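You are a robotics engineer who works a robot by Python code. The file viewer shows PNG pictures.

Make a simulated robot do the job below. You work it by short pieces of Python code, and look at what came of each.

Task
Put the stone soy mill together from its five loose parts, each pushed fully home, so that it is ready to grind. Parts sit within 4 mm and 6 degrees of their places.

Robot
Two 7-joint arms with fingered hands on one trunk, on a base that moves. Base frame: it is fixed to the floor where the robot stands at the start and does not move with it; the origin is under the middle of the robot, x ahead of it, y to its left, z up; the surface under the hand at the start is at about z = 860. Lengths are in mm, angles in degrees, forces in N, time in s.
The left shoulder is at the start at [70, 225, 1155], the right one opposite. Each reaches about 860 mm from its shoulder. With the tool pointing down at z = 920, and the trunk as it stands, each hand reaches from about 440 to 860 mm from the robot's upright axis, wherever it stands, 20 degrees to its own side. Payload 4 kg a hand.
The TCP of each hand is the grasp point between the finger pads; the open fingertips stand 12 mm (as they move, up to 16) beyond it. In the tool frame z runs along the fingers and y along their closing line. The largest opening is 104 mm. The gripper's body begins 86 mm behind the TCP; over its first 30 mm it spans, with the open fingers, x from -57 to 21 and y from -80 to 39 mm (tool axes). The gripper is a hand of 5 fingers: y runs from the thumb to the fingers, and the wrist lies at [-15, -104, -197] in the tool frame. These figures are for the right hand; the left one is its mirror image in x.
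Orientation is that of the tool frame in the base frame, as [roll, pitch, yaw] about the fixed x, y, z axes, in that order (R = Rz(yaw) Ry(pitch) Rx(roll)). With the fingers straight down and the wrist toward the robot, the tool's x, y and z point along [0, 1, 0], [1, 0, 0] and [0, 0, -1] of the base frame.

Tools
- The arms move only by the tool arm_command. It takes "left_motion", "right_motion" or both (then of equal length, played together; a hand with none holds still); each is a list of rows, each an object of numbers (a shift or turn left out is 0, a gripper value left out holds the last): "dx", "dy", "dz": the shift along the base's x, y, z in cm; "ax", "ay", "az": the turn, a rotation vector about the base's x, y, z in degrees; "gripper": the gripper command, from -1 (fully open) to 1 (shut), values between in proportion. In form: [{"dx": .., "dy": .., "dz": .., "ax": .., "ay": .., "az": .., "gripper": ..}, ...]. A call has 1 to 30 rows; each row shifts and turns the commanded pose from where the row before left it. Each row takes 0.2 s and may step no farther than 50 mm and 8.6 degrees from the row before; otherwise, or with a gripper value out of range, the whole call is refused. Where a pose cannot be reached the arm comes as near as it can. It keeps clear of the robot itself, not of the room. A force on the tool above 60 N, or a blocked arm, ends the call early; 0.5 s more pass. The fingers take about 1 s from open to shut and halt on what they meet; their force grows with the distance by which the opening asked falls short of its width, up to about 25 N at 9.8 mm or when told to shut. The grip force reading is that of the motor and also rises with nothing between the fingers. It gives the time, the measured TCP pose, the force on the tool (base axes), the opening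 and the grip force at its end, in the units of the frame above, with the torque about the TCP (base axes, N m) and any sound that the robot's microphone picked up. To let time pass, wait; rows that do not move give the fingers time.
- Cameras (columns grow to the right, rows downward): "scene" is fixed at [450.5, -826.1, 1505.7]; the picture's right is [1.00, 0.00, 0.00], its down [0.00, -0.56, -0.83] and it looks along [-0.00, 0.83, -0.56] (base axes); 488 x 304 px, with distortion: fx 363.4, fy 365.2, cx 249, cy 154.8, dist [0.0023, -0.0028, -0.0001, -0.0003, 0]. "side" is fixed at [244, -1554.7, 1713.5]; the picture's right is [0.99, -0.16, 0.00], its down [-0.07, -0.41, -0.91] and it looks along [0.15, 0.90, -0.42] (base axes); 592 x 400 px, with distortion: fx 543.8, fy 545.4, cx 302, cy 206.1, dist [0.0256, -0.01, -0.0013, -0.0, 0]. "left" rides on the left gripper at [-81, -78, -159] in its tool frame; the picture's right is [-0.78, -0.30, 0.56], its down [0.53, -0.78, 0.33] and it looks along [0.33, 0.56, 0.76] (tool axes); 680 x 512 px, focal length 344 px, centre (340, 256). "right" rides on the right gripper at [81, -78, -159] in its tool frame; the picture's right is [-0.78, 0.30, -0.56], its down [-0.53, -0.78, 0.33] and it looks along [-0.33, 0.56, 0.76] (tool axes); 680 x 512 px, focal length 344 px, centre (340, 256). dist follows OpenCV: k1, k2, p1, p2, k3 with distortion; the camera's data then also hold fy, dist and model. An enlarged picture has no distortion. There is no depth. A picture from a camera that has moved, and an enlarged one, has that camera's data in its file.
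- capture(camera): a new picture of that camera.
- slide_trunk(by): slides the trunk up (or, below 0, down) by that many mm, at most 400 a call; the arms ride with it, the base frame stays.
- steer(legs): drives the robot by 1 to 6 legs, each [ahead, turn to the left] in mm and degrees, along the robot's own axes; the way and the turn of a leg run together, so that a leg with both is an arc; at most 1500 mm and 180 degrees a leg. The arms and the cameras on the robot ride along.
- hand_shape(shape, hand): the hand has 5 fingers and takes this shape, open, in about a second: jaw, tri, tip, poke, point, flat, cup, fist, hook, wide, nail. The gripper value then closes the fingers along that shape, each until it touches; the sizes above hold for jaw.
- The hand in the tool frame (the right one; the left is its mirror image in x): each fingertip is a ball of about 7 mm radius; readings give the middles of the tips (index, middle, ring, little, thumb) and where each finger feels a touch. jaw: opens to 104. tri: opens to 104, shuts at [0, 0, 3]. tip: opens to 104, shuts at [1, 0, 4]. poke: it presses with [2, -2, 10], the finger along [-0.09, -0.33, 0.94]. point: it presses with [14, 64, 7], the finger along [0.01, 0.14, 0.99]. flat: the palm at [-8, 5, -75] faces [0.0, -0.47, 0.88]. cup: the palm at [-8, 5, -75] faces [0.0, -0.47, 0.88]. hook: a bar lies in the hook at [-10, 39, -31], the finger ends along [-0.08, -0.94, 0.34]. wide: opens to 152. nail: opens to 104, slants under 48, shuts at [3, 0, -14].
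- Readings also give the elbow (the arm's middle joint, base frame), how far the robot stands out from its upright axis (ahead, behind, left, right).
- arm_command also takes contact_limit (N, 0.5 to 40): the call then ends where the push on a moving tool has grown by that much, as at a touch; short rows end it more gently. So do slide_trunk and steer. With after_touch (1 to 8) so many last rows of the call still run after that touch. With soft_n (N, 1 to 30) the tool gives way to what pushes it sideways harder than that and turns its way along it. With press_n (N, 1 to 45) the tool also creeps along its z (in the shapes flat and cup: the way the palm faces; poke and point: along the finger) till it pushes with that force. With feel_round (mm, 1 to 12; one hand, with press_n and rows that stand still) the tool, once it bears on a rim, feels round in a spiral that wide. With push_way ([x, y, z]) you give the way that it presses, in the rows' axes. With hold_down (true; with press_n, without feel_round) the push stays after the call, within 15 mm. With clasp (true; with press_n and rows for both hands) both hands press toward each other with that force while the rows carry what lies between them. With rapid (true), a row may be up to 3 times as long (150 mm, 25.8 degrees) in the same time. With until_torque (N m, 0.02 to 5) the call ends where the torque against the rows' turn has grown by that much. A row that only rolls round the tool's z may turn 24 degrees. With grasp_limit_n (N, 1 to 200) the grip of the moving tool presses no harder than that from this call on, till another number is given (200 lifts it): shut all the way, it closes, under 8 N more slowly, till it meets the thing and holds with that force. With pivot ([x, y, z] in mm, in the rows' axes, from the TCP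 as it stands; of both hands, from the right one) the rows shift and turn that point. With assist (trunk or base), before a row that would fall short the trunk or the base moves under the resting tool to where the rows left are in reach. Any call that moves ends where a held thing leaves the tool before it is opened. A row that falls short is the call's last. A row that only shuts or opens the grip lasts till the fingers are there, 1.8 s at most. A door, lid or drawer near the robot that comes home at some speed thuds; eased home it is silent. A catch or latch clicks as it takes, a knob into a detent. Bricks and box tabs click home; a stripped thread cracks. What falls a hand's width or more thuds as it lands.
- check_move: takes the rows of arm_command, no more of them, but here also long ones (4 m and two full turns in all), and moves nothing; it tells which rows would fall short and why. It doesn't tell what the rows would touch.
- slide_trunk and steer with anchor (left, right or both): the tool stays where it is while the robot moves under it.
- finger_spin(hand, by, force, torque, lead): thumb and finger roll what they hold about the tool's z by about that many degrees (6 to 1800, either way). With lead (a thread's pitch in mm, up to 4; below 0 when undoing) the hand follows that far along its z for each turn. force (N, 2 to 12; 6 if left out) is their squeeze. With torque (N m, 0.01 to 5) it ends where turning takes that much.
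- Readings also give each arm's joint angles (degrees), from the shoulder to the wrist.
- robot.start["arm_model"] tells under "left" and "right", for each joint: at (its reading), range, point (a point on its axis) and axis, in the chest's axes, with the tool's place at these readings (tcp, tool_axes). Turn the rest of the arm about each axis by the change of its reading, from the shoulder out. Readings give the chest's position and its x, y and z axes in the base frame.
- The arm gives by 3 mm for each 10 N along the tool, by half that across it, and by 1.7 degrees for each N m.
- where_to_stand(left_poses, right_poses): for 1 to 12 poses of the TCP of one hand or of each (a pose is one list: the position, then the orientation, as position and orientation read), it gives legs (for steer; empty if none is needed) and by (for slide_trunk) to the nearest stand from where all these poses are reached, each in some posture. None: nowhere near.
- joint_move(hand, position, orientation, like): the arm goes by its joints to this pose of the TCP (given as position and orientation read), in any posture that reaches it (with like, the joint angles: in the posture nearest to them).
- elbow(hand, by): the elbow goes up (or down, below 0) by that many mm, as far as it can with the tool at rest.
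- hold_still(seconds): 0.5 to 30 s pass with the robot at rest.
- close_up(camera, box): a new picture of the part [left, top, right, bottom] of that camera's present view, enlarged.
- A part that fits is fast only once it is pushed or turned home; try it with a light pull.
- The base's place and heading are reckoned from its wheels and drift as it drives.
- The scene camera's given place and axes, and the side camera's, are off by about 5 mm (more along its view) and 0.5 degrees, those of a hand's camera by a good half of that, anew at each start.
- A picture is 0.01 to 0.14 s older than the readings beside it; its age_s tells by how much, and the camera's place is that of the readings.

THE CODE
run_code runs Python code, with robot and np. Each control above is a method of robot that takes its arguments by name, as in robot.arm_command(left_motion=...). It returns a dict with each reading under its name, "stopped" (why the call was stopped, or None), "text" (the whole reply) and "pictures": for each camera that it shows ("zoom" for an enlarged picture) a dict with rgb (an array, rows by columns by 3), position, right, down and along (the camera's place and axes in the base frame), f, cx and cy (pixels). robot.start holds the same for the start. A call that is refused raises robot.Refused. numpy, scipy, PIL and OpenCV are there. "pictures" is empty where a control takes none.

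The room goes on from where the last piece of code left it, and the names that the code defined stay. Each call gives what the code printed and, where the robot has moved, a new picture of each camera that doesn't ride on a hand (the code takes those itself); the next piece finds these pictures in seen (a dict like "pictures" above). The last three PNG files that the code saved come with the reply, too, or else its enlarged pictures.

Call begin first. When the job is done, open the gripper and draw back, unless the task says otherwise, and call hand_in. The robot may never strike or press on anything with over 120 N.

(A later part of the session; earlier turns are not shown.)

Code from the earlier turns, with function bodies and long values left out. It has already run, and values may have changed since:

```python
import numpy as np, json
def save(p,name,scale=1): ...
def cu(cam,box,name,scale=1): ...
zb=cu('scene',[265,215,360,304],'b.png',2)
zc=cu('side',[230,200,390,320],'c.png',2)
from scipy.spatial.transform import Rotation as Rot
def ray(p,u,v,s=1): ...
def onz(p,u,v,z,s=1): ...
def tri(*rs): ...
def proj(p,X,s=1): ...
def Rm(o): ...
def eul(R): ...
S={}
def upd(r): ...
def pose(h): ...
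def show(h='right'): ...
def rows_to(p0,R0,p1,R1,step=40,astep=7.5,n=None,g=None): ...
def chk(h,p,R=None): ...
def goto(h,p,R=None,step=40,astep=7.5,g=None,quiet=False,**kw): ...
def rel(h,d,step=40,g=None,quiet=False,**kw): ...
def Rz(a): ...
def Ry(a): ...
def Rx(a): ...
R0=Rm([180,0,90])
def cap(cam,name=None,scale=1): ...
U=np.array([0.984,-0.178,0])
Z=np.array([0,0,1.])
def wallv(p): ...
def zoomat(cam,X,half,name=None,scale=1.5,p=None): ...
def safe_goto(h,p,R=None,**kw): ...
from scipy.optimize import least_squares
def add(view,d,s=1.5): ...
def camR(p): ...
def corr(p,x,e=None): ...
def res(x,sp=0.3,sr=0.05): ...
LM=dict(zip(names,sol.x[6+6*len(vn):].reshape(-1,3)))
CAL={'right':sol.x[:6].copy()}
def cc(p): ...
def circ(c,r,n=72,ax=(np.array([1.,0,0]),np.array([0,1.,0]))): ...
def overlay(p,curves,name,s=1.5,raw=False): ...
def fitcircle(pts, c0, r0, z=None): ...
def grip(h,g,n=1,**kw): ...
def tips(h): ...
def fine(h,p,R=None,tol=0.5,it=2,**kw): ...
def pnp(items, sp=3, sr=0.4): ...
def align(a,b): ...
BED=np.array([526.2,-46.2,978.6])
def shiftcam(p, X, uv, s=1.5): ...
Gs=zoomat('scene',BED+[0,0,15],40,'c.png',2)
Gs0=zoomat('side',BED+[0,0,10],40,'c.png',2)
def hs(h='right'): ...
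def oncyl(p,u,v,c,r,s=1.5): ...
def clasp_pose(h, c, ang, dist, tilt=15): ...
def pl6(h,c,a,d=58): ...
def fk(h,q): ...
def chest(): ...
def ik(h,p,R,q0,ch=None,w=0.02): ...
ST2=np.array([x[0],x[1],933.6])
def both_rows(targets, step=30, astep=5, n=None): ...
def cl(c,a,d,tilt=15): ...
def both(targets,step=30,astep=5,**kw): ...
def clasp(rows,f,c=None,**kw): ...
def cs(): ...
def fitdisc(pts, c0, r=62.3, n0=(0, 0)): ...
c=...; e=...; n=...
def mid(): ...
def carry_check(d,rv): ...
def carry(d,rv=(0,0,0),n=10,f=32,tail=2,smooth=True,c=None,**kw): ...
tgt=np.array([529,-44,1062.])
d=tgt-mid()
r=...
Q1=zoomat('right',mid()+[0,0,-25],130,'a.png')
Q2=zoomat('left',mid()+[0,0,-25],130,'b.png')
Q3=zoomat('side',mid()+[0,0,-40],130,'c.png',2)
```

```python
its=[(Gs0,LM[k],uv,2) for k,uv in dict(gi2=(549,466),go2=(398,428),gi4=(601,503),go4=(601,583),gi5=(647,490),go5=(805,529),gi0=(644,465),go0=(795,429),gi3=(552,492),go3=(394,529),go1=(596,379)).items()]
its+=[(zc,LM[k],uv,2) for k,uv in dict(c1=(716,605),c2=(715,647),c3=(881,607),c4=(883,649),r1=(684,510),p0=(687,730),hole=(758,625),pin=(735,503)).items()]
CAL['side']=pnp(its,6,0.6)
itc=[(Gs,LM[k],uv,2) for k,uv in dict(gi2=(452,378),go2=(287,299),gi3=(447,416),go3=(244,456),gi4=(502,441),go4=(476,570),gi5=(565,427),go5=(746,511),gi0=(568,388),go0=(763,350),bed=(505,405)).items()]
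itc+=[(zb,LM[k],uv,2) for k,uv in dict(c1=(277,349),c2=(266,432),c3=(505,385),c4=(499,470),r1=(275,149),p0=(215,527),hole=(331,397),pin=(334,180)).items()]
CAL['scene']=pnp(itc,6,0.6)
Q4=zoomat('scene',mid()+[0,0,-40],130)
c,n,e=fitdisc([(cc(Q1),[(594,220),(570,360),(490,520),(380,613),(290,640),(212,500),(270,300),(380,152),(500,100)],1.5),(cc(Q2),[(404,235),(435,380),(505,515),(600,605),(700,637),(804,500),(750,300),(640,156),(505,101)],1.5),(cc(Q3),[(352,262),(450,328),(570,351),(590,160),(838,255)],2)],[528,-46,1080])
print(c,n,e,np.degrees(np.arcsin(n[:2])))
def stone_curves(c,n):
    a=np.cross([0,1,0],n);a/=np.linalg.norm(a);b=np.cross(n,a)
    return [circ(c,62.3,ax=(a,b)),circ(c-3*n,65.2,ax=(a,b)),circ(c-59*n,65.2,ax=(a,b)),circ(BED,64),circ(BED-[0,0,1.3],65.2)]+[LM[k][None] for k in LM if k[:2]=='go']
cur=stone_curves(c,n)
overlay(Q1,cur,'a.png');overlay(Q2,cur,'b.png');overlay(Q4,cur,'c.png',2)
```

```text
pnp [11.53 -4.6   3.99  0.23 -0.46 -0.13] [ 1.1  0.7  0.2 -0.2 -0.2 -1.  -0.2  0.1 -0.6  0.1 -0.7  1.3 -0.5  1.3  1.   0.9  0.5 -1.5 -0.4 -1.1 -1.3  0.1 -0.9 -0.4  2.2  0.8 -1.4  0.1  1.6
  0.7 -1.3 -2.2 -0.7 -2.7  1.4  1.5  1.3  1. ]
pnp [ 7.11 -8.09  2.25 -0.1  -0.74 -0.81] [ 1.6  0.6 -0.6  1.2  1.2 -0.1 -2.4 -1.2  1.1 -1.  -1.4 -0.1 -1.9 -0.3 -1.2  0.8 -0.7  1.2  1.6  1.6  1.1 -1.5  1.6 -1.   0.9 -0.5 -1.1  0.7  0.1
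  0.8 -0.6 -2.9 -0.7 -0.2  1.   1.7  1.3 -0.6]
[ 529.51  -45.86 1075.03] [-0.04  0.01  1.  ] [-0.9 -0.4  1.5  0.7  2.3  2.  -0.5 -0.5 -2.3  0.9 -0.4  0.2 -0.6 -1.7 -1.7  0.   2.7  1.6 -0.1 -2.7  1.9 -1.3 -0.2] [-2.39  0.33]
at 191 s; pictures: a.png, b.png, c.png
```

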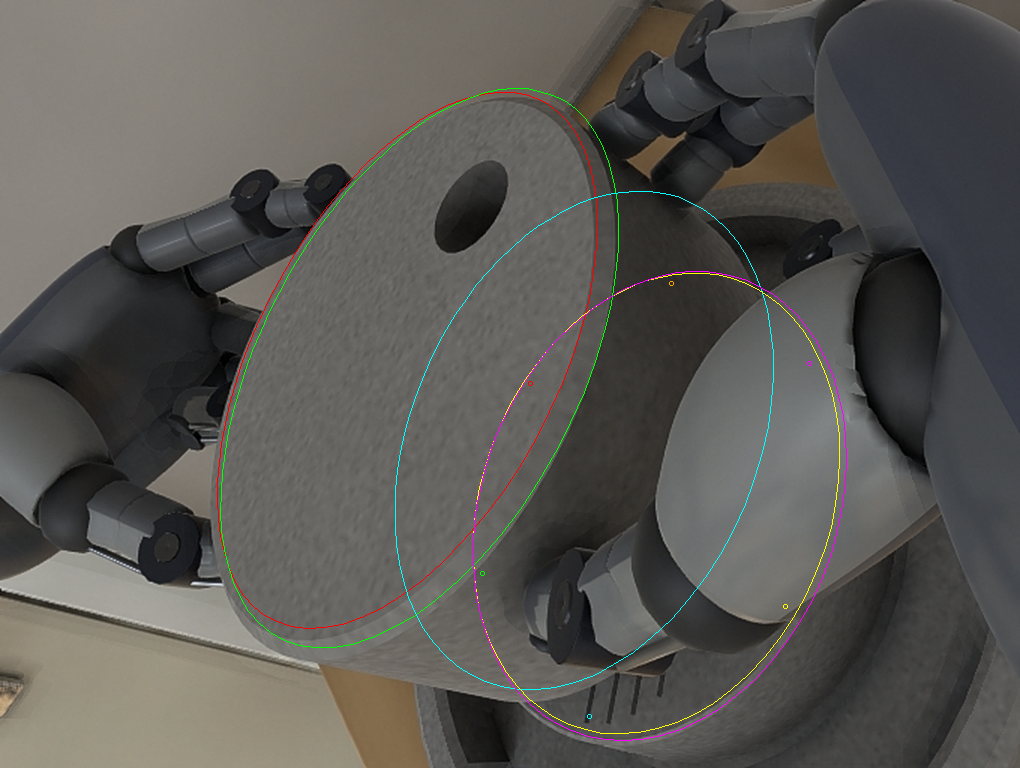

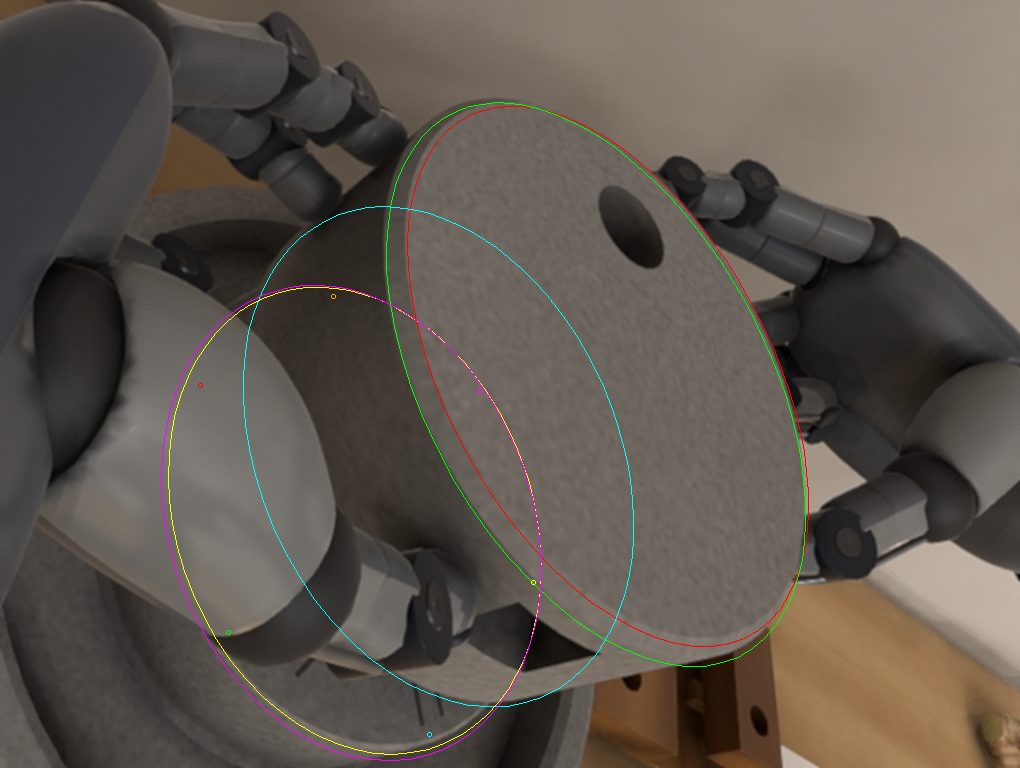

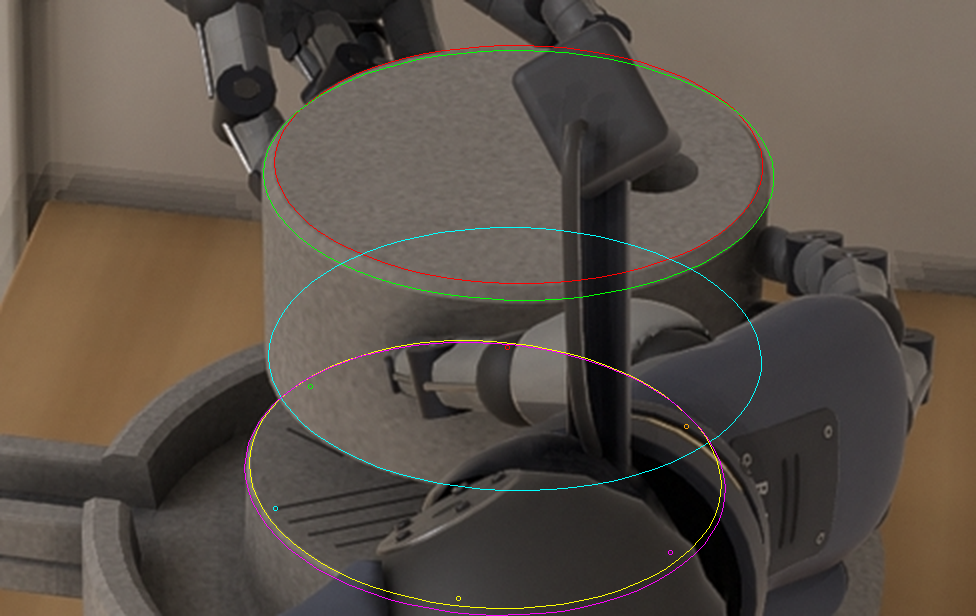

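```python
r=carry([-4.8,0,-11],[0.3,2.0,0],n=8,c=np.array([531,-46.3,1015]))
Q1=zoomat('right',mid()+[0,0,-25],125,'a.png')
Q2=zoomat('left',mid()+[0,0,-25],125,'b.png')
Q3=zoomat('side',mid()+[-10,0,-30],110,'d.png',2)
Q4=zoomat('scene',mid()+[-10,0,-30],110,'c.png',2)
save(Q3,'e.png',2)
```

```text
t 193.4 stop None
  left [511.0, 2.4, 1048.6] [-156.8, 71.1, 133.9] F [-11.3, 30.12, -10.27] T [0.38, 0.21, 0.46] gap 76.1 touch [[-7.6, 44.1, 6.7], [8.7, 46.0, 9.9], None, None, [12.1, -43.0, 5.2]]
  right [544.9, -91.9, 1050.3] [-154.0, -72.8, 83.3] F [10.93, -30.08, -9.43] T [-0.28, -0.21, -0.43] gap 77.6 touch [[8.0, 45.1, 6.0], [-8.2, 46.5, 10.0], None, None, [-13.0, -45.1, 4.8]]
  mid [ 527.95  -44.75 1049.45] elbows [40.5, 125.5, 1045.5] [242.0, -451.8, 1030.3] jR [54.1, 2.3, -16.2, 54.9, 68.9, -54.5, 32.8]
at 193 s; pictures: scene, side, d.png, c.png, e.png
```

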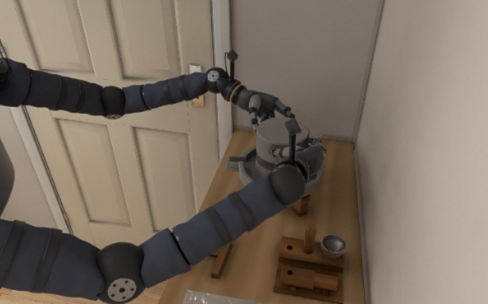

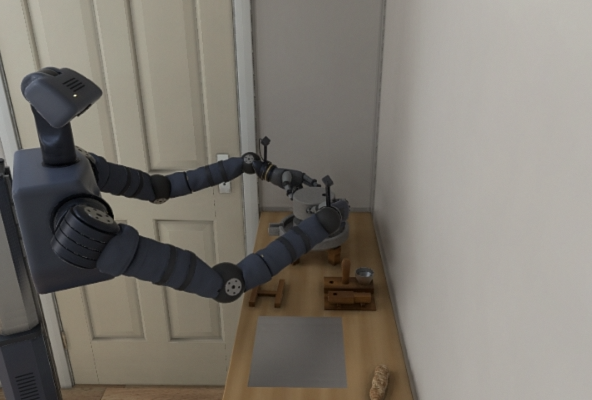

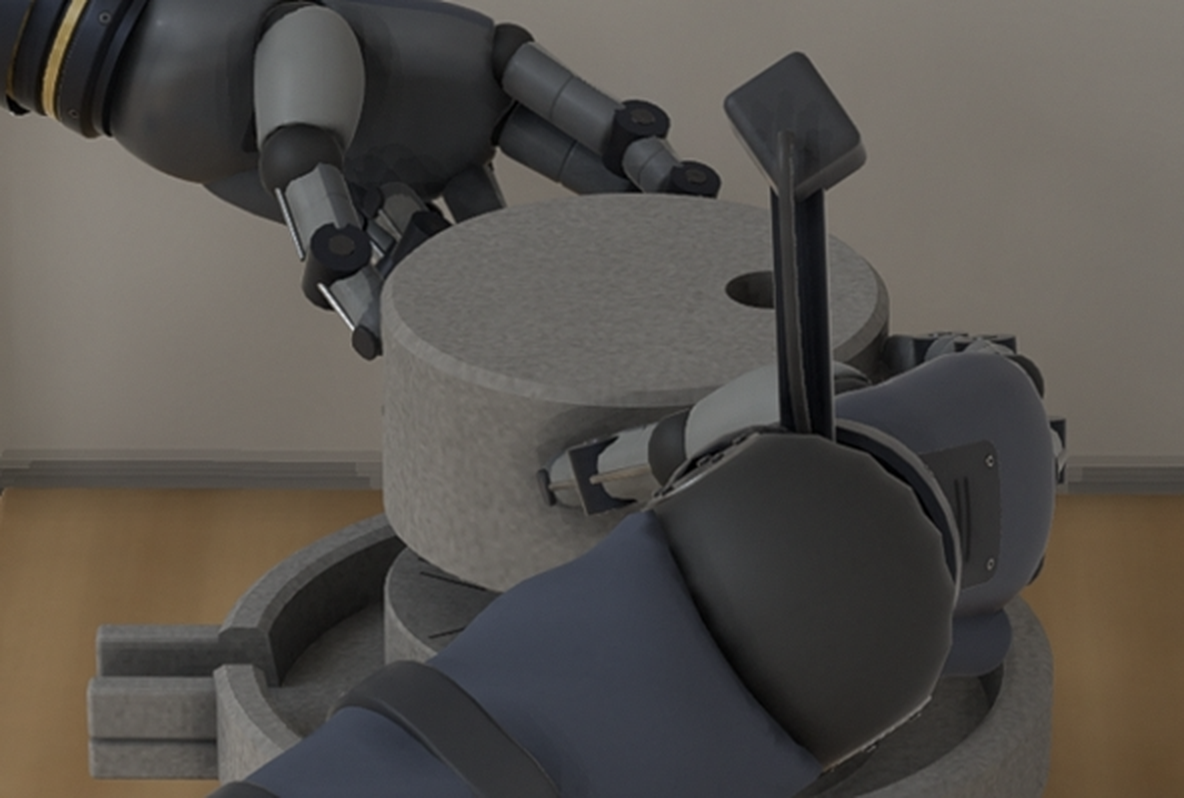

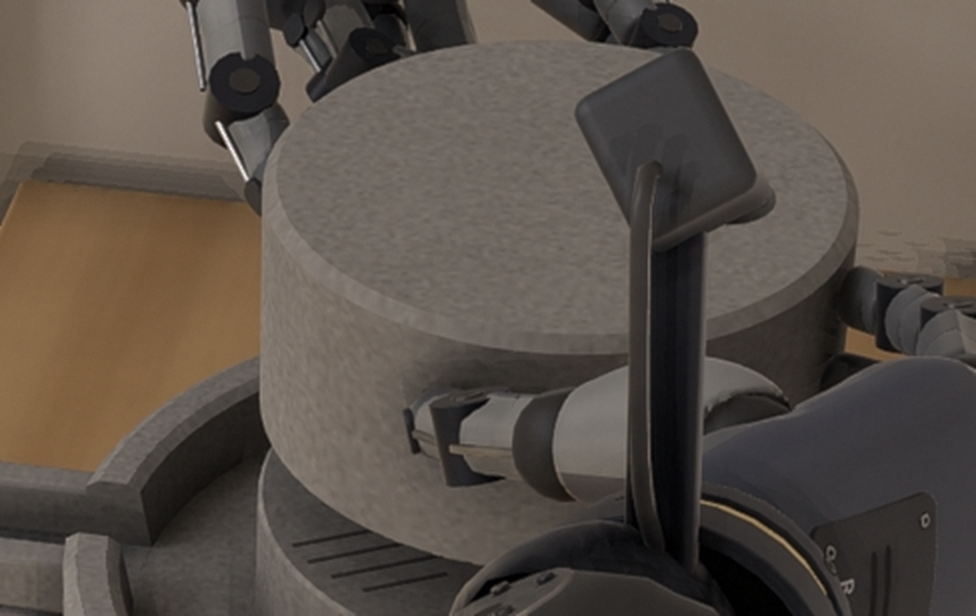

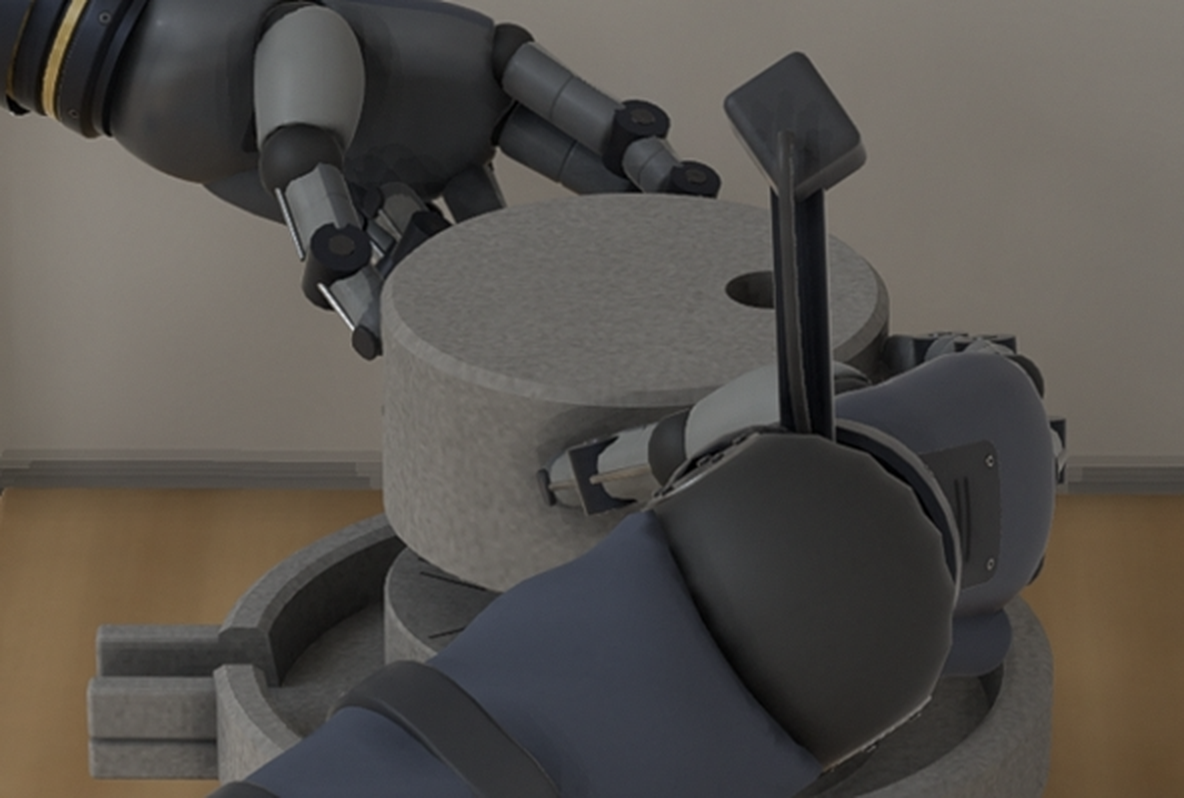

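View /workdir/runs/start0/a.png

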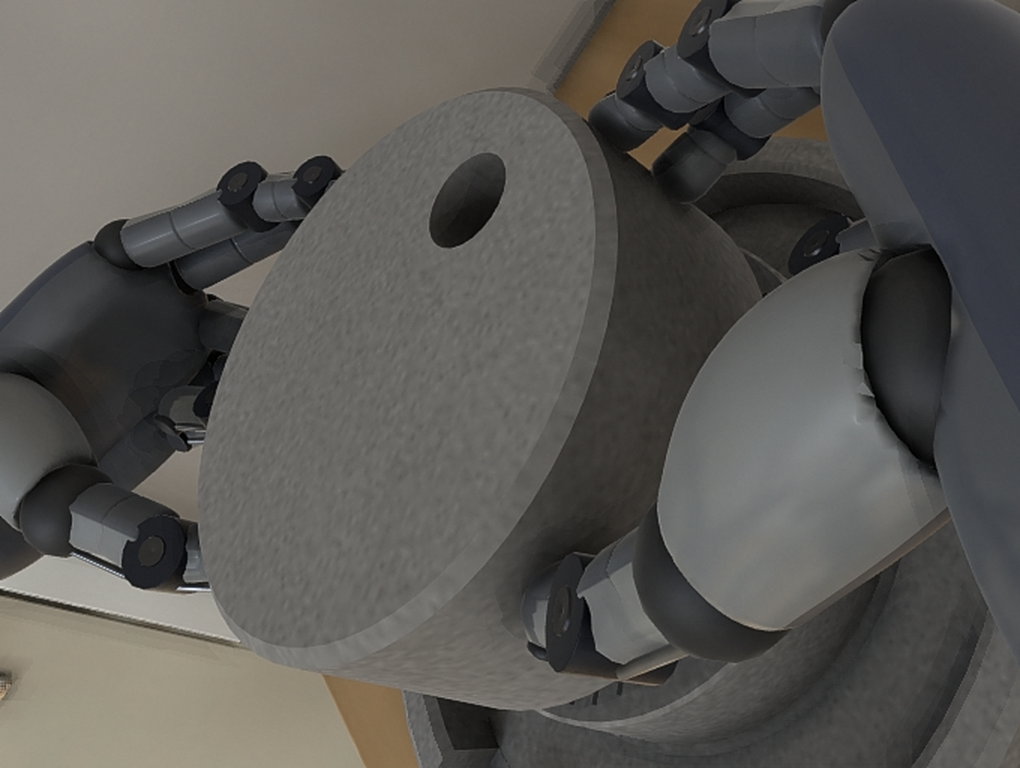

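View /workdir/runs/start0/b.png

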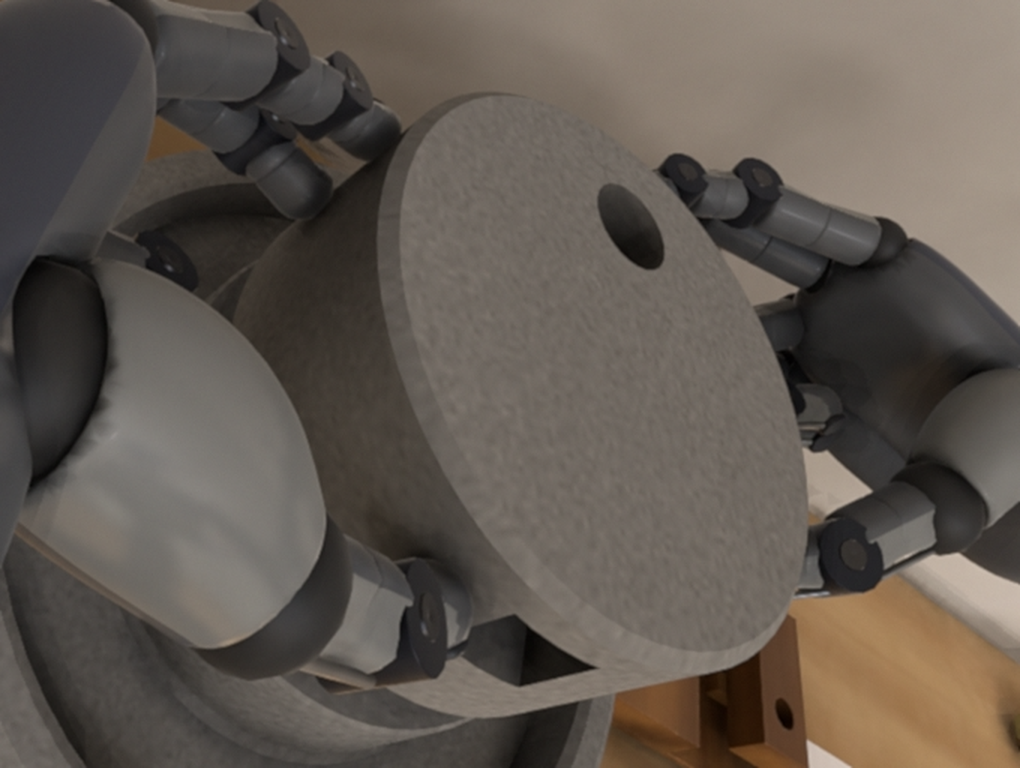

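```python
from scipy.spatial import cKDTree
def cdist(p,curve,uvs,s):
    uv=proj(p,curve,s); out=[]
    cen=uv.mean(0)
    for q in np.array(uvs,float):
        i=np.argmin(np.linalg.norm(uv[:-1]-q,axis=1)); a=uv[i-1 if i>0 else -2]; b=uv[i+1]; t=(b-a)/np.linalg.norm(b-a)
        nn=np.array([-t[1],t[0]]); nn*=np.sign(nn@(uv[i]-cen)); out.append((q-uv[i])@nn)
    return np.array(out)
def sc(x):
    n=np.array([x[3]/100,x[4]/100,1]); n/=np.linalg.norm(n); a=np.cross([0,1,0],n);a/=np.linalg.norm(a);b=np.cross(n,a); c=x[:3]
    return dict(ti=circ(c,62.2,360,(a,b)),to=circ(c-3*n,65.1,360,(a,b)),bo=circ(c-59.3*n,65.1,360,(a,b)),bi=circ(BED,64,360),be=circ(BED-[0,0,1.2],65.1,360)),n
data=[(Q4,2,dict(ti=[(277,176),(350,277),(450,320),(570,335),(760,297),(846,200),(540,41),(400,60)],to=[(262,192),(450,338),(570,353),(859,215)],bo=[(300,489),(350,521),(430,552)],bi=[(275,536),(330,586)],be=[(257,502)])),
(Q3,2,dict(ti=[(395,293),(480,365),(610,389),(640,194),(520,207),(879,290)],to=[(381,305),(610,405),(889,305)],bo=[(410,548),(480,586)],be=[(384,596)])),
(Q1,1.5,dict(ti=[(595,220),(573,355),(492,523),(380,620),(290,648),(201,500),(262,290),(380,138),(500,92)],to=[(618,235),(560,450),(430,616),(320,670)],bo=[(520,710),(590,697),(740,251)],bi=[(605,722),(680,700),(740,662)])),
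(Q2,1.5,dict(ti=[(399,235),(432,385),(505,525),(600,617),(700,651),(807,500),(752,300),(640,152),(500,94)],to=[(378,250),(440,468),(560,637)],bo=[(480,718),(420,707),(262,262)],bi=[(410,730),(330,710)]))]
def f(x):
    cv,n=sc(x); out=[]
    for i,(p,s,dd) in enumerate(data):
        q=cc(p)
        if i>=2: q=corr(q,x[5+6*(i-2):11+6*(i-2)])
        for k,uvs in dd.items(): out.append(cdist(q,cv[k],uvs,s)/2)
    e=x[5:].reshape(2,6)
    return np.concatenate(out+[(e[:,:3]/2).ravel(),(e[:,3:]/0.4).ravel()])
s=least_squares(f,np.r_[526,-46,1064,0,0,np.zeros(12)],loss='soft_l1',diff_step=None,x_scale=1)
cv,n=sc(s.x); print(s.x,np.round(s.fun*2,1)); print('bottom',s.x[:3]-60*n,'tilt',np.degrees(np.arcsin(n[:2])), np.sqrt(np.diag(np.linalg.inv(s.jac.T@s.jac)))[:5])
overlay(Q4,list(cv.values()),'a.png',2)
overlay(corr(cc(Q1),s.x[5:11]),list(cv.values()),'b.png',raw=True)
overlay(corr(cc(Q2),s.x[11:17]),list(cv.values()),'c.png',raw=True)
```

```text
[ 526.07  -46.13 1063.     -0.89   -0.9     1.26   -0.46   -0.16    0.02    0.08    0.11    0.24    0.92   -0.33   -0.21    0.13   -0.1 ] [ -1.9  -0.4   2.9   2.4  -1.3  -1.3  -0.5   0.5  -0.2   0.5   0.5  -0.5   2.8  -0.7  -2.5  -2.8 -11.   -0.3  -2.9  -2.   -0.2  -0.3  -1.6  -0.2
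   0.   -0.2  -1.4  -0.7  -0.5   0.2   0.1  -0.8   4.4  -2.3   0.   -1.   -0.3   2.9  -0.6   0.9  -0.9  -1.5   1.7  -0.1   1.1  -2.   -1.4  -1.
   5.6   0.8  -3.    0.7  -0.4  -4.6  -3.    0.2   3.    0.7  -0.3  -0.4  14.3   0.2   1.1  -3.8  -0.2   1.1   1.3  -0.5  -0.2   0.2   0.9  -0.3
   0.1   0.4   0.5  -1.    0.6  -0.5]
bottom [ 526.6   -45.59 1003.01] tilt [-0.51 -0.52] [0.18 0.59 0.38 0.42 0.28]
at 193 s; pictures: a.png, b.png, c.png
```

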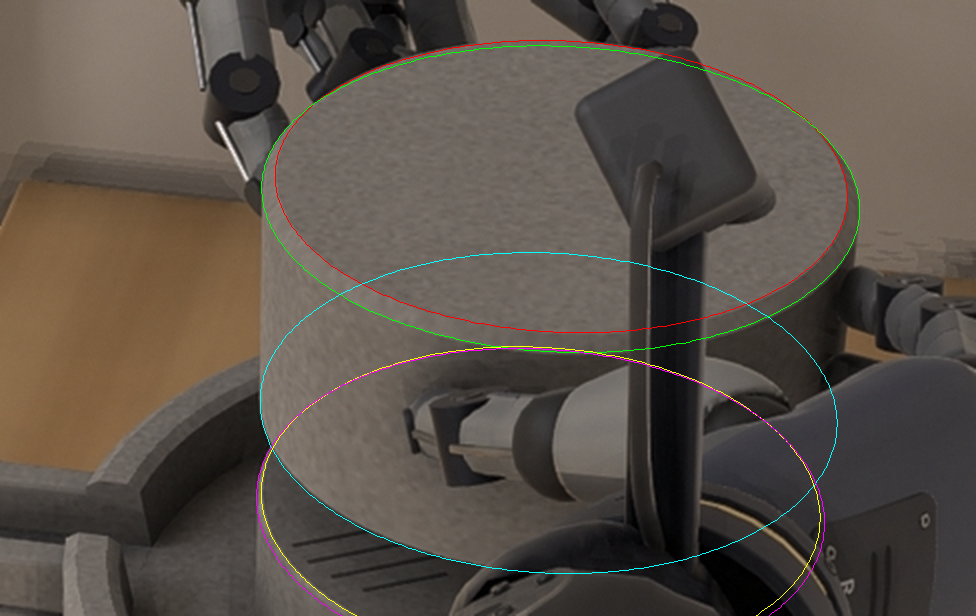

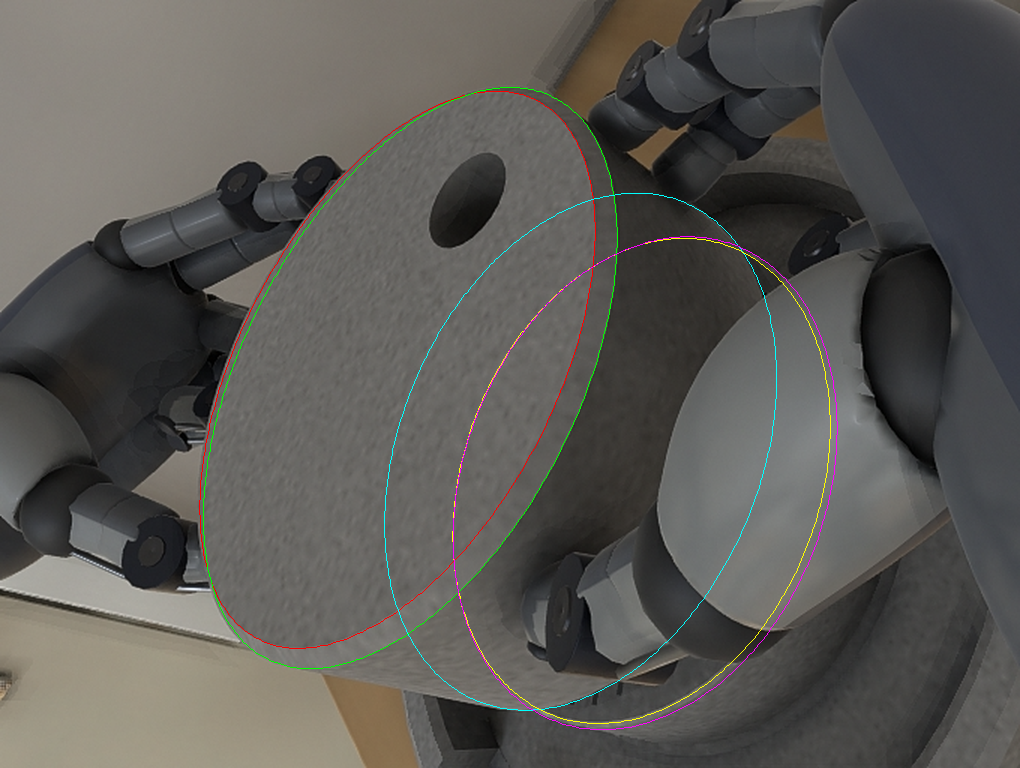

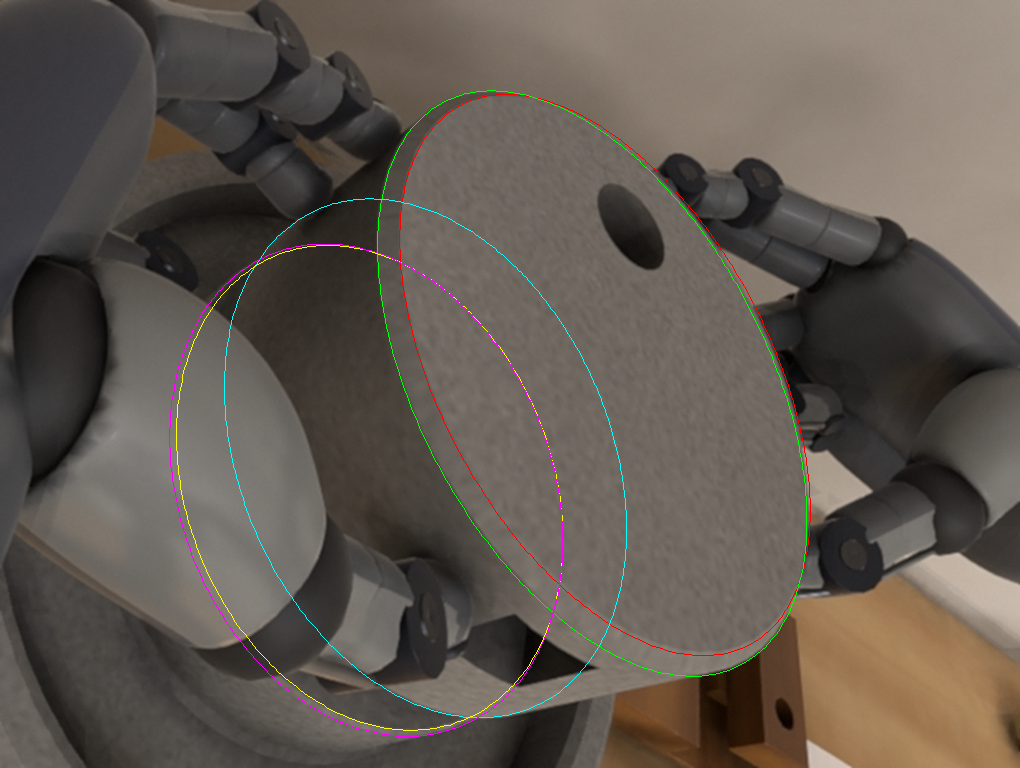

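```python
def load(): return -(S['left_mean force'][2]+S['right_mean force'][2])
z0=mid()[2]
for i in range(6):
    d=[-0.4,-0.5,-4] if i==0 else [0,0,-4]
    r=clasp([{'dx':d[0]/20,'dy':d[1]/20,'dz':d[2]/20}]*2+[{}]*3,32)
    F=np.array(S['left_mean force'])+S['right_mean force']
    print(i,'mid',mid(),'drop',round(z0-mid()[2],1),'F',F,'thumbs',S['left_fingertips'][4][0],S['right_fingertips'][4][0],r['stopped'])
    if r['stopped'] or load()<13: break
Q3=zoomat('side',mid()+[-10,0,-20],110,'d.png',2)
Q1=zoomat('right',mid()+[0,0,-25],125,'a.png')
```

```text
0 mid [ 527.5   -45.25 1044.5 ] drop 4.9 F [ -0.2    0.45 -19.65] thumbs 13.8 -14.9 None
1 mid [ 527.05  -45.1  1040.35] drop 9.1 F [  0.28   0.15 -19.48] thumbs 13.8 -14.9 None
2 mid [ 526.95  -44.55 1036.05] drop 13.4 F [ -0.18   0.41 -19.77] thumbs 13.8 -14.9 None
3 mid [ 526.4   -44.95 1031.35] drop 18.1 F [  0.24   0.08 -19.34] thumbs 13.8 -14.9 None
4 mid [ 527.2   -45.75 1028.7 ] drop 20.8 F [  0.04   0.12 -19.71] thumbs 13.8 -14.9 None
5 mid [ 526.9   -45.4  1025.15] drop 24.3 F [  0.13   0.68 -18.13] thumbs 13.8 -14.9 None
at 201 s; pictures: scene, side, d.png, a.png
```

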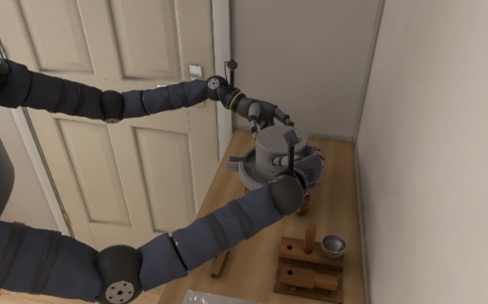

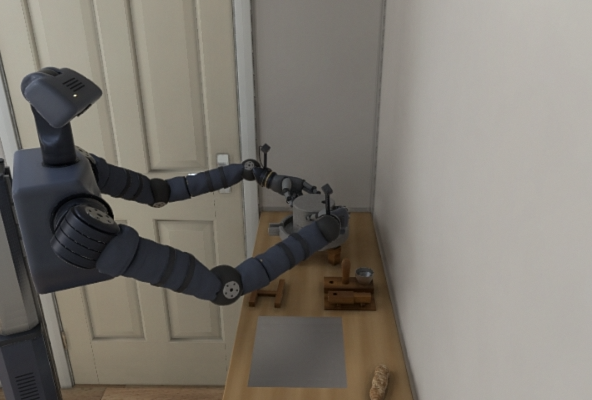

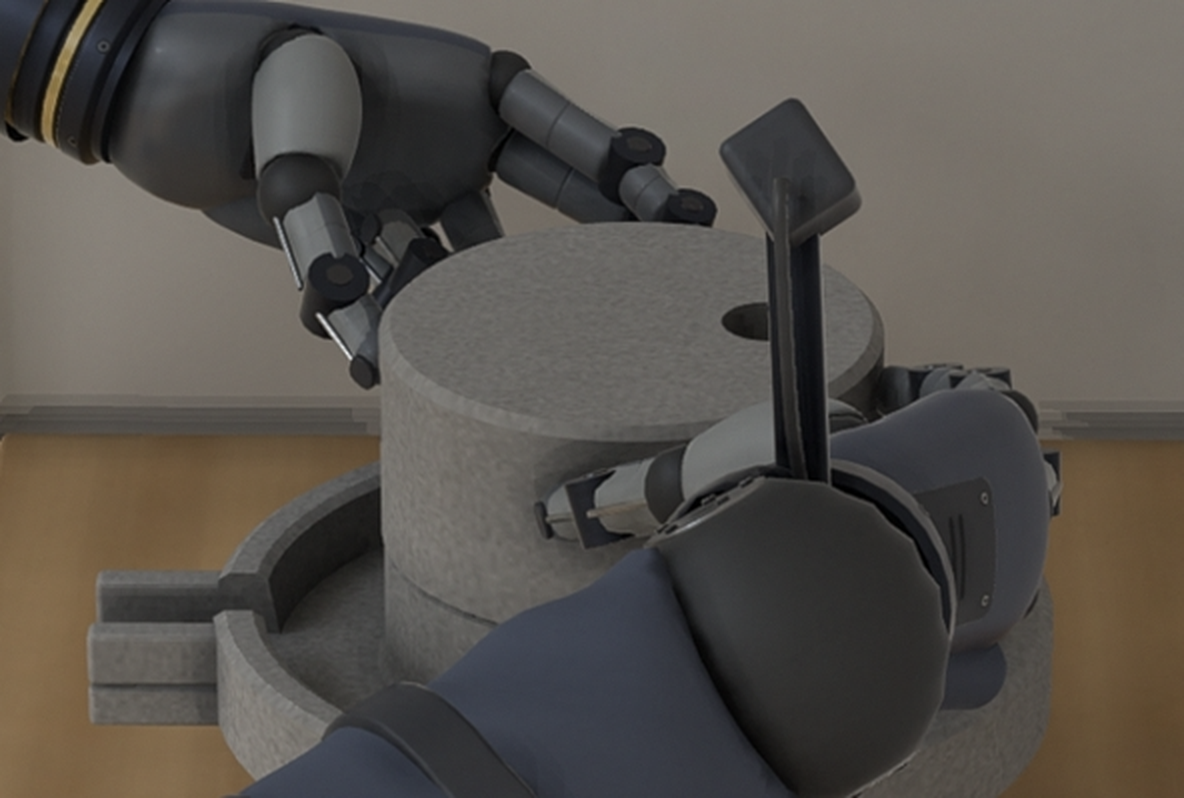

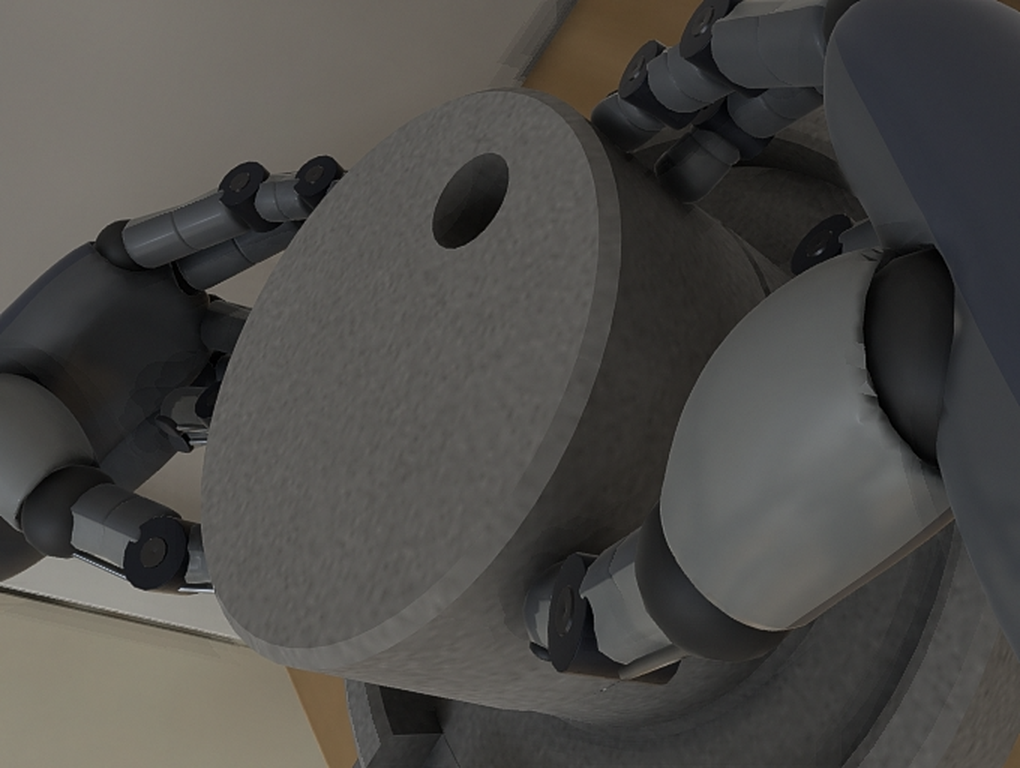

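```python
lat=(pose('left')[0]-pose('right')[0]); lat[2]=0; lat/=np.linalg.norm(lat)
for i in range(5):
    r=clasp([{'dz':-0.15,'ax':float(-0.6*lat[0]),'ay':float(-0.6*lat[1])}]*2+[{}]*3,30)
    F=np.array(S['left_mean force'])+S['right_mean force']
    print(i,'mid',mid(),'F',F,'thumbs',S['left_fingertips'][4][0],S['right_fingertips'][4][0],r['stopped'])
    if r['stopped'] or load()<0: break
r=clasp([{}]*8,8); cs()
def vec(d): return dict(dx=float(d[0]/10),dy=float(d[1]/10),dz=float(d[2]/10))
r=upd(robot.arm_command(left_motion=[vec(lat*4)]*6,right_motion=[vec(-lat*4)]*6)); cs()
r=upd(robot.arm_command(left_motion=[vec(lat*2+Z*15)]*7,right_motion=[vec(-lat*2+Z*15)]*7)); cs()
print(S['left_elbow'],S['right_elbow'])
Q3=zoomat('side',BED+[0,0,25],110,'d.png',2)
Q1=zoomat('right',BED+[0,0,25],125,'a.png')
Q2=zoomat('left',BED+[0,0,25],125,'b.png')
```

```text
0 mid [ 527.6   -45.55 1023.8 ] F [  1.36   1.57 -13.65] thumbs 12.2 -13.0 None
1 mid [ 526.75  -45.5  1021.35] F [  2.31   1.82 -10.23] thumbs 10.3 -10.9 None
2 mid [ 525.65  -45.9  1021.1 ] F [ 4.59  1.71 -6.53] thumbs 8.1 -8.6 None
3 mid [ 525.6   -46.4  1019.55] F [ 3.76  2.32 -2.09] thumbs 6.2 -7.1 None
4 mid [ 525.1   -44.8  1018.15] F [5.93 3.01 2.4 ] thumbs 4.3 -4.8 None
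t 209.1 stop None
  left [504.5, 5.3, 1017.6] [-176.0, 73.6, 114.5] F [-0.27, 12.91, -1.33] T [-0.01, 0.07, 0.09] gap 76.4 touch [[-10.1, 46.7, 6.5], [5.8, 47.1, 10.9], None, None, [1.4, -41.0, 7.4]]
  right [543.3, -96.5, 1017.8] [-174.0, -75.6, 103.9] F [8.01, -9.38, 0.24] T [-0.03, 0.06, 0.01] gap 76.8 touch [[10.6, 46.2, 6.5], [-6.6, 45.8, 10.5], None, None, [-1.8, -43.8, 5.5]]
t 210.5 stop stopped in row 6 (left hand): the held thing left the tool; the commanded pose is now the measured one
  left [498.0, 13.5, 1020.0] [-176.4, 73.9, 113.4] F [-0.27, 12.91, -1.33] T [-0.01, 0.0, 0.0] gap 73.0 touch [[-9.6, 38.6, 8.8], None, None, None, None]
  right [544.5, -107.2, 1018.9] [-174.6, -75.8, 104.8] F [8.01, -9.38, 0.24] T [-0.01, -0.03, -0.04] gap 71.8 touch [[9.9, 38.4, 9.3], None, None, None, None]
t 212.4 stop None
  left [493.8, 27.0, 1124.1] [-176.7, 73.6, 113.4] F [-0.27, 12.91, -1.33] T [0.01, -0.02, 0.0] gap 73.4 touch [[-9.6, 38.6, 8.8], None, None, None, None]
  right [549.6, -120.3, 1124.1] [-175.0, -75.8, 105.1] F [8.01, -9.38, 0.24] T [-0.03, -0.02, 0.02] gap 71.8 touch [[9.9, 38.4, 9.3], None, None, None, None]
[39.7, 141.1, 1061.4] [257.6, -461.5, 1048.0]
at 212 s; pictures: scene, side, d.png, a.png, b.png
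```

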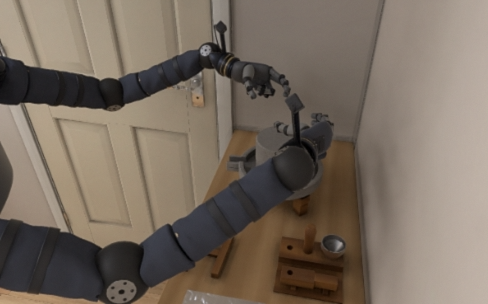

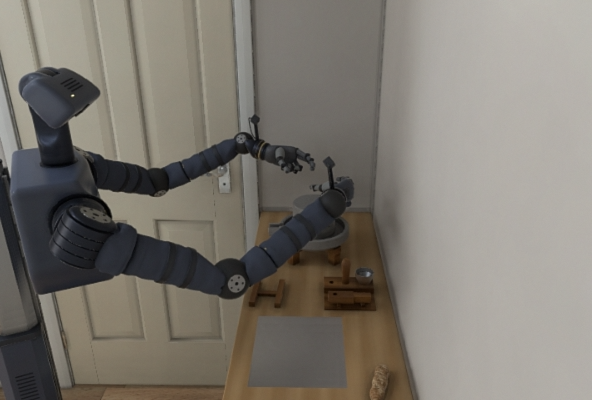

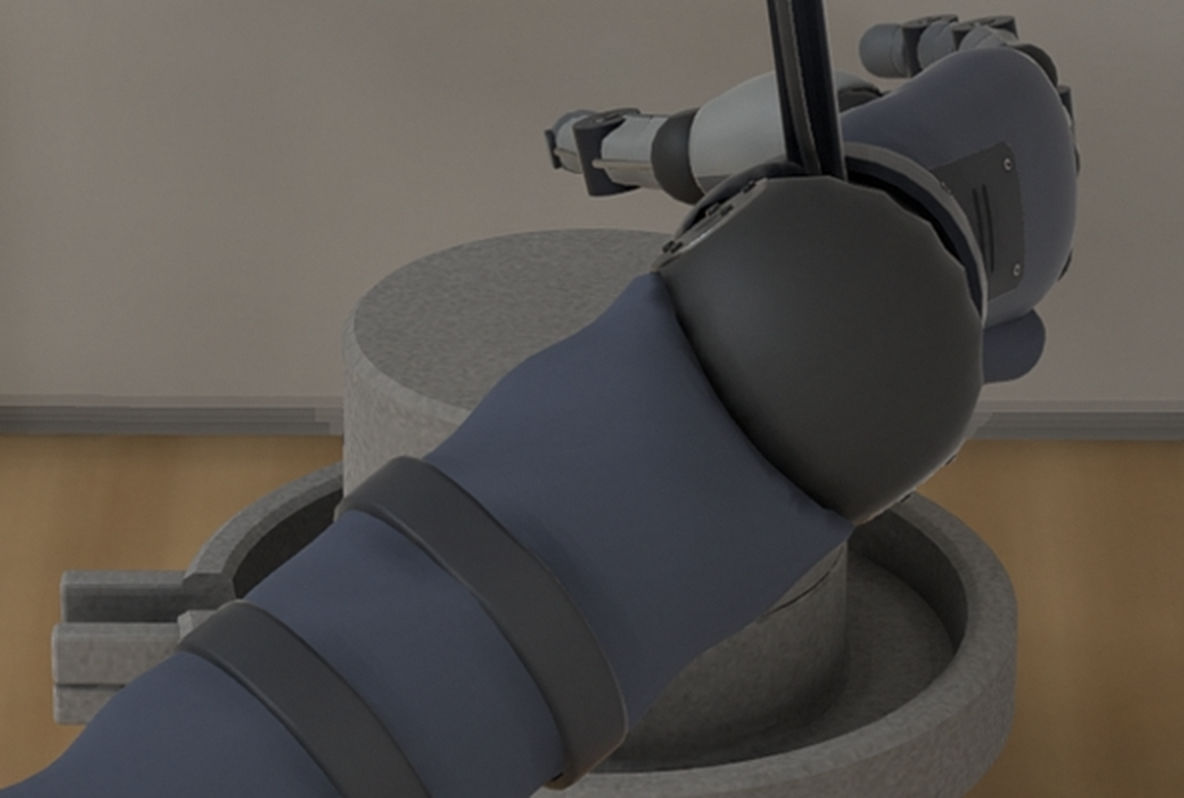

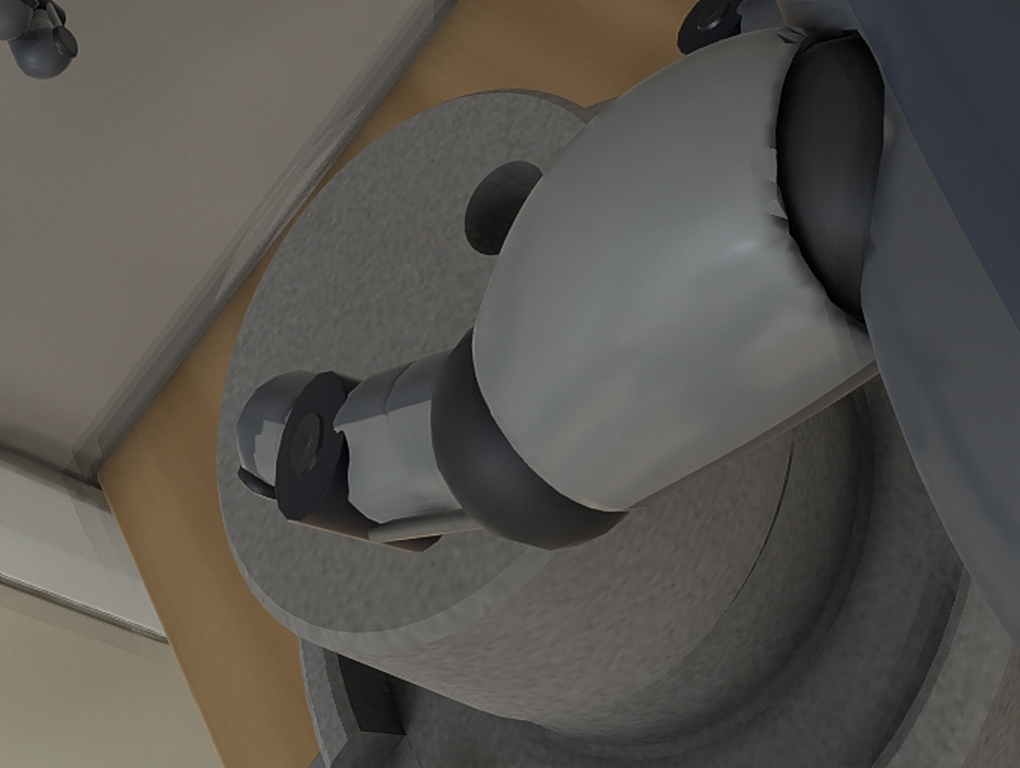

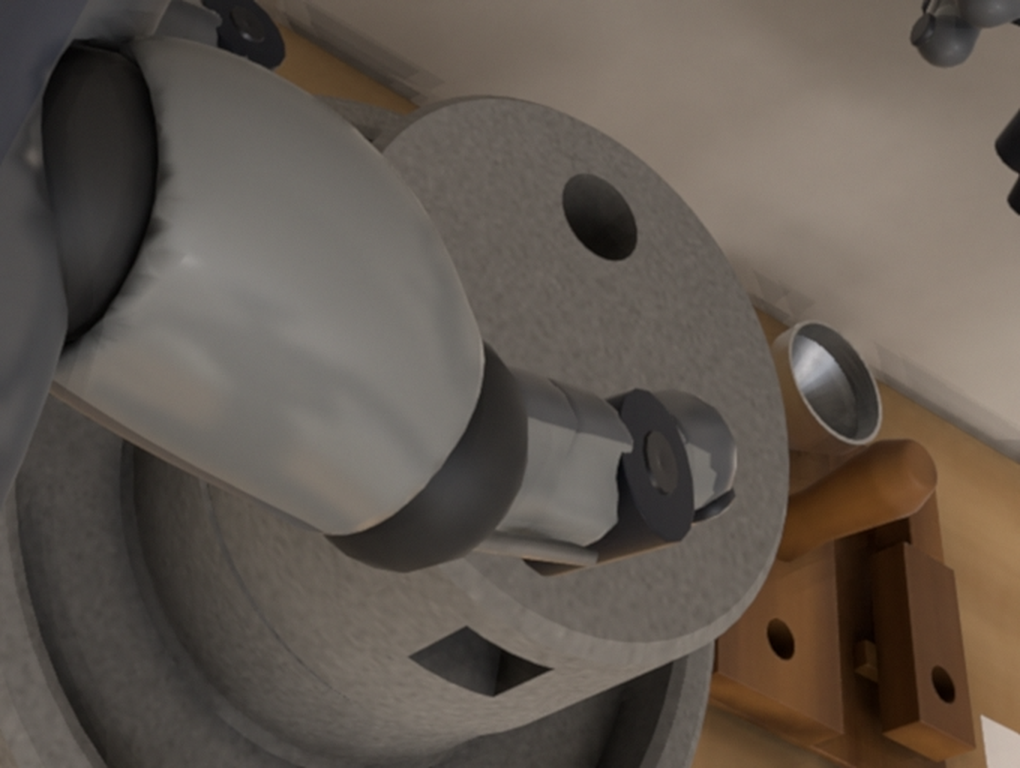

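```python
def upd(r):
    for k in [k for k in S if k.endswith('_touch') or k.endswith('_mean force')]: del S[k]
    for k,v in r.items():
        if k!='pictures': S[k]=v
    return r
safe_goto('left',[400,20,1160],step=30)
safe_goto('left',[260,20,1170],Rz(-15)@R0,step=30,astep=6); print('left elbow v',wallv(S['left_elbow']))
safe_goto('right',[490,-190,1150],step=30)
safe_goto('right',[370,-230,1130],Rz(15)@R0,step=30,astep=6)
r=upd(robot.steer(legs=[[110,0]])); print(r['stopped'],r['robot x, y, heading']); show('left'); show('right'); print(wallv(S['left_elbow']),S['right_elbow'])
r=upd(robot.hand_shape(shape='wide',hand='right'))
J1=zoomat('right',[555,-300,890],110); J2=zoomat('right',BED+[0,0,40],120)
overlay(J1,[LM[k][None] for k in('c1','c2','c3','c4','r1','r2','hole','p0')],'a.png')
TOP=BED+[0,0,60]
overlay(J2,[circ(TOP,62.2),circ(BED,65.1)],'b.png')
zoomat('side',BED+[0,0,20],110,'c.png',2);
```

```text
left t 213.7 pos [398.1, 18.6, 1158.7] ori [-176.2, 73.9, 113.9] F [-0.9, 0.0, 0.4] T [0.0, 0.01, 0.04] gap 73.4 gf 0.1 stop None
  elbow [-41.3, 188.2, 1057.1] joints [46.4, 46.1, -25.0, 95.6, 91.2, -48.4, 53.5]
left t 217.0 pos [260.4, 20.7, 1172.7] ori [179.9, 0.0, 75.0] F [0.4, -0.5, -1.2] T [-0.04, 0.04, 0.03] gap 73.4 gf 0.1 stop None
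  elbow [-23.7, 215.3, 1172.1] joints [76.5, 52.6, -40.4, 113.6, 81.5, -95.1, 22.6]
left elbow v 207.63660000000002
right t 218.3 pos [490.2, -191.6, 1149.5] ori [-175.0, -75.8, 105.0] F [-0.2, 0.6, -0.2] T [-0.02, -0.01, -0.02] gap 71.8 gf 0.0 stop None
  elbow [238.6, -544.3, 1012.9] joints [48.5, 18.4, -16.3, 85.1, 75.2, -61.3, 47.8]
right t 221.3 pos [368.8, -230.6, 1130.4] ori [179.9, 0.2, 104.9] F [-0.9, 0.2, 1.2] T [-0.02, -0.01, 0.01] gap 71.8 gf 0.2 stop None
  elbow [301.5, -544.0, 1182.7] joints [83.1, 23.8, -60.1, 108.8, 53.3, -109.2, 69.0]
None [-52.3, -292.9, 16.1]
left t 222.6 pos [359.8, 51.2, 1174.5] ori [179.6, -0.2, 75.0] F [-0.9, -0.7, 0.0] T [0.03, -0.07, -0.01] gap 73.4 gf 0.0 stop None
right t 222.6 pos [469.4, -202.5, 1133.4] ori [179.8, 0.1, 104.9] F [-0.8, -0.4, -0.2] T [0.01, -0.01, 0.01] gap 71.8 gf 0.0 stop None
259.11560000000003 [406.1, -513.4, 1179.5]
at 224 s; pictures: scene, side, a.png, b.png, c.png
```

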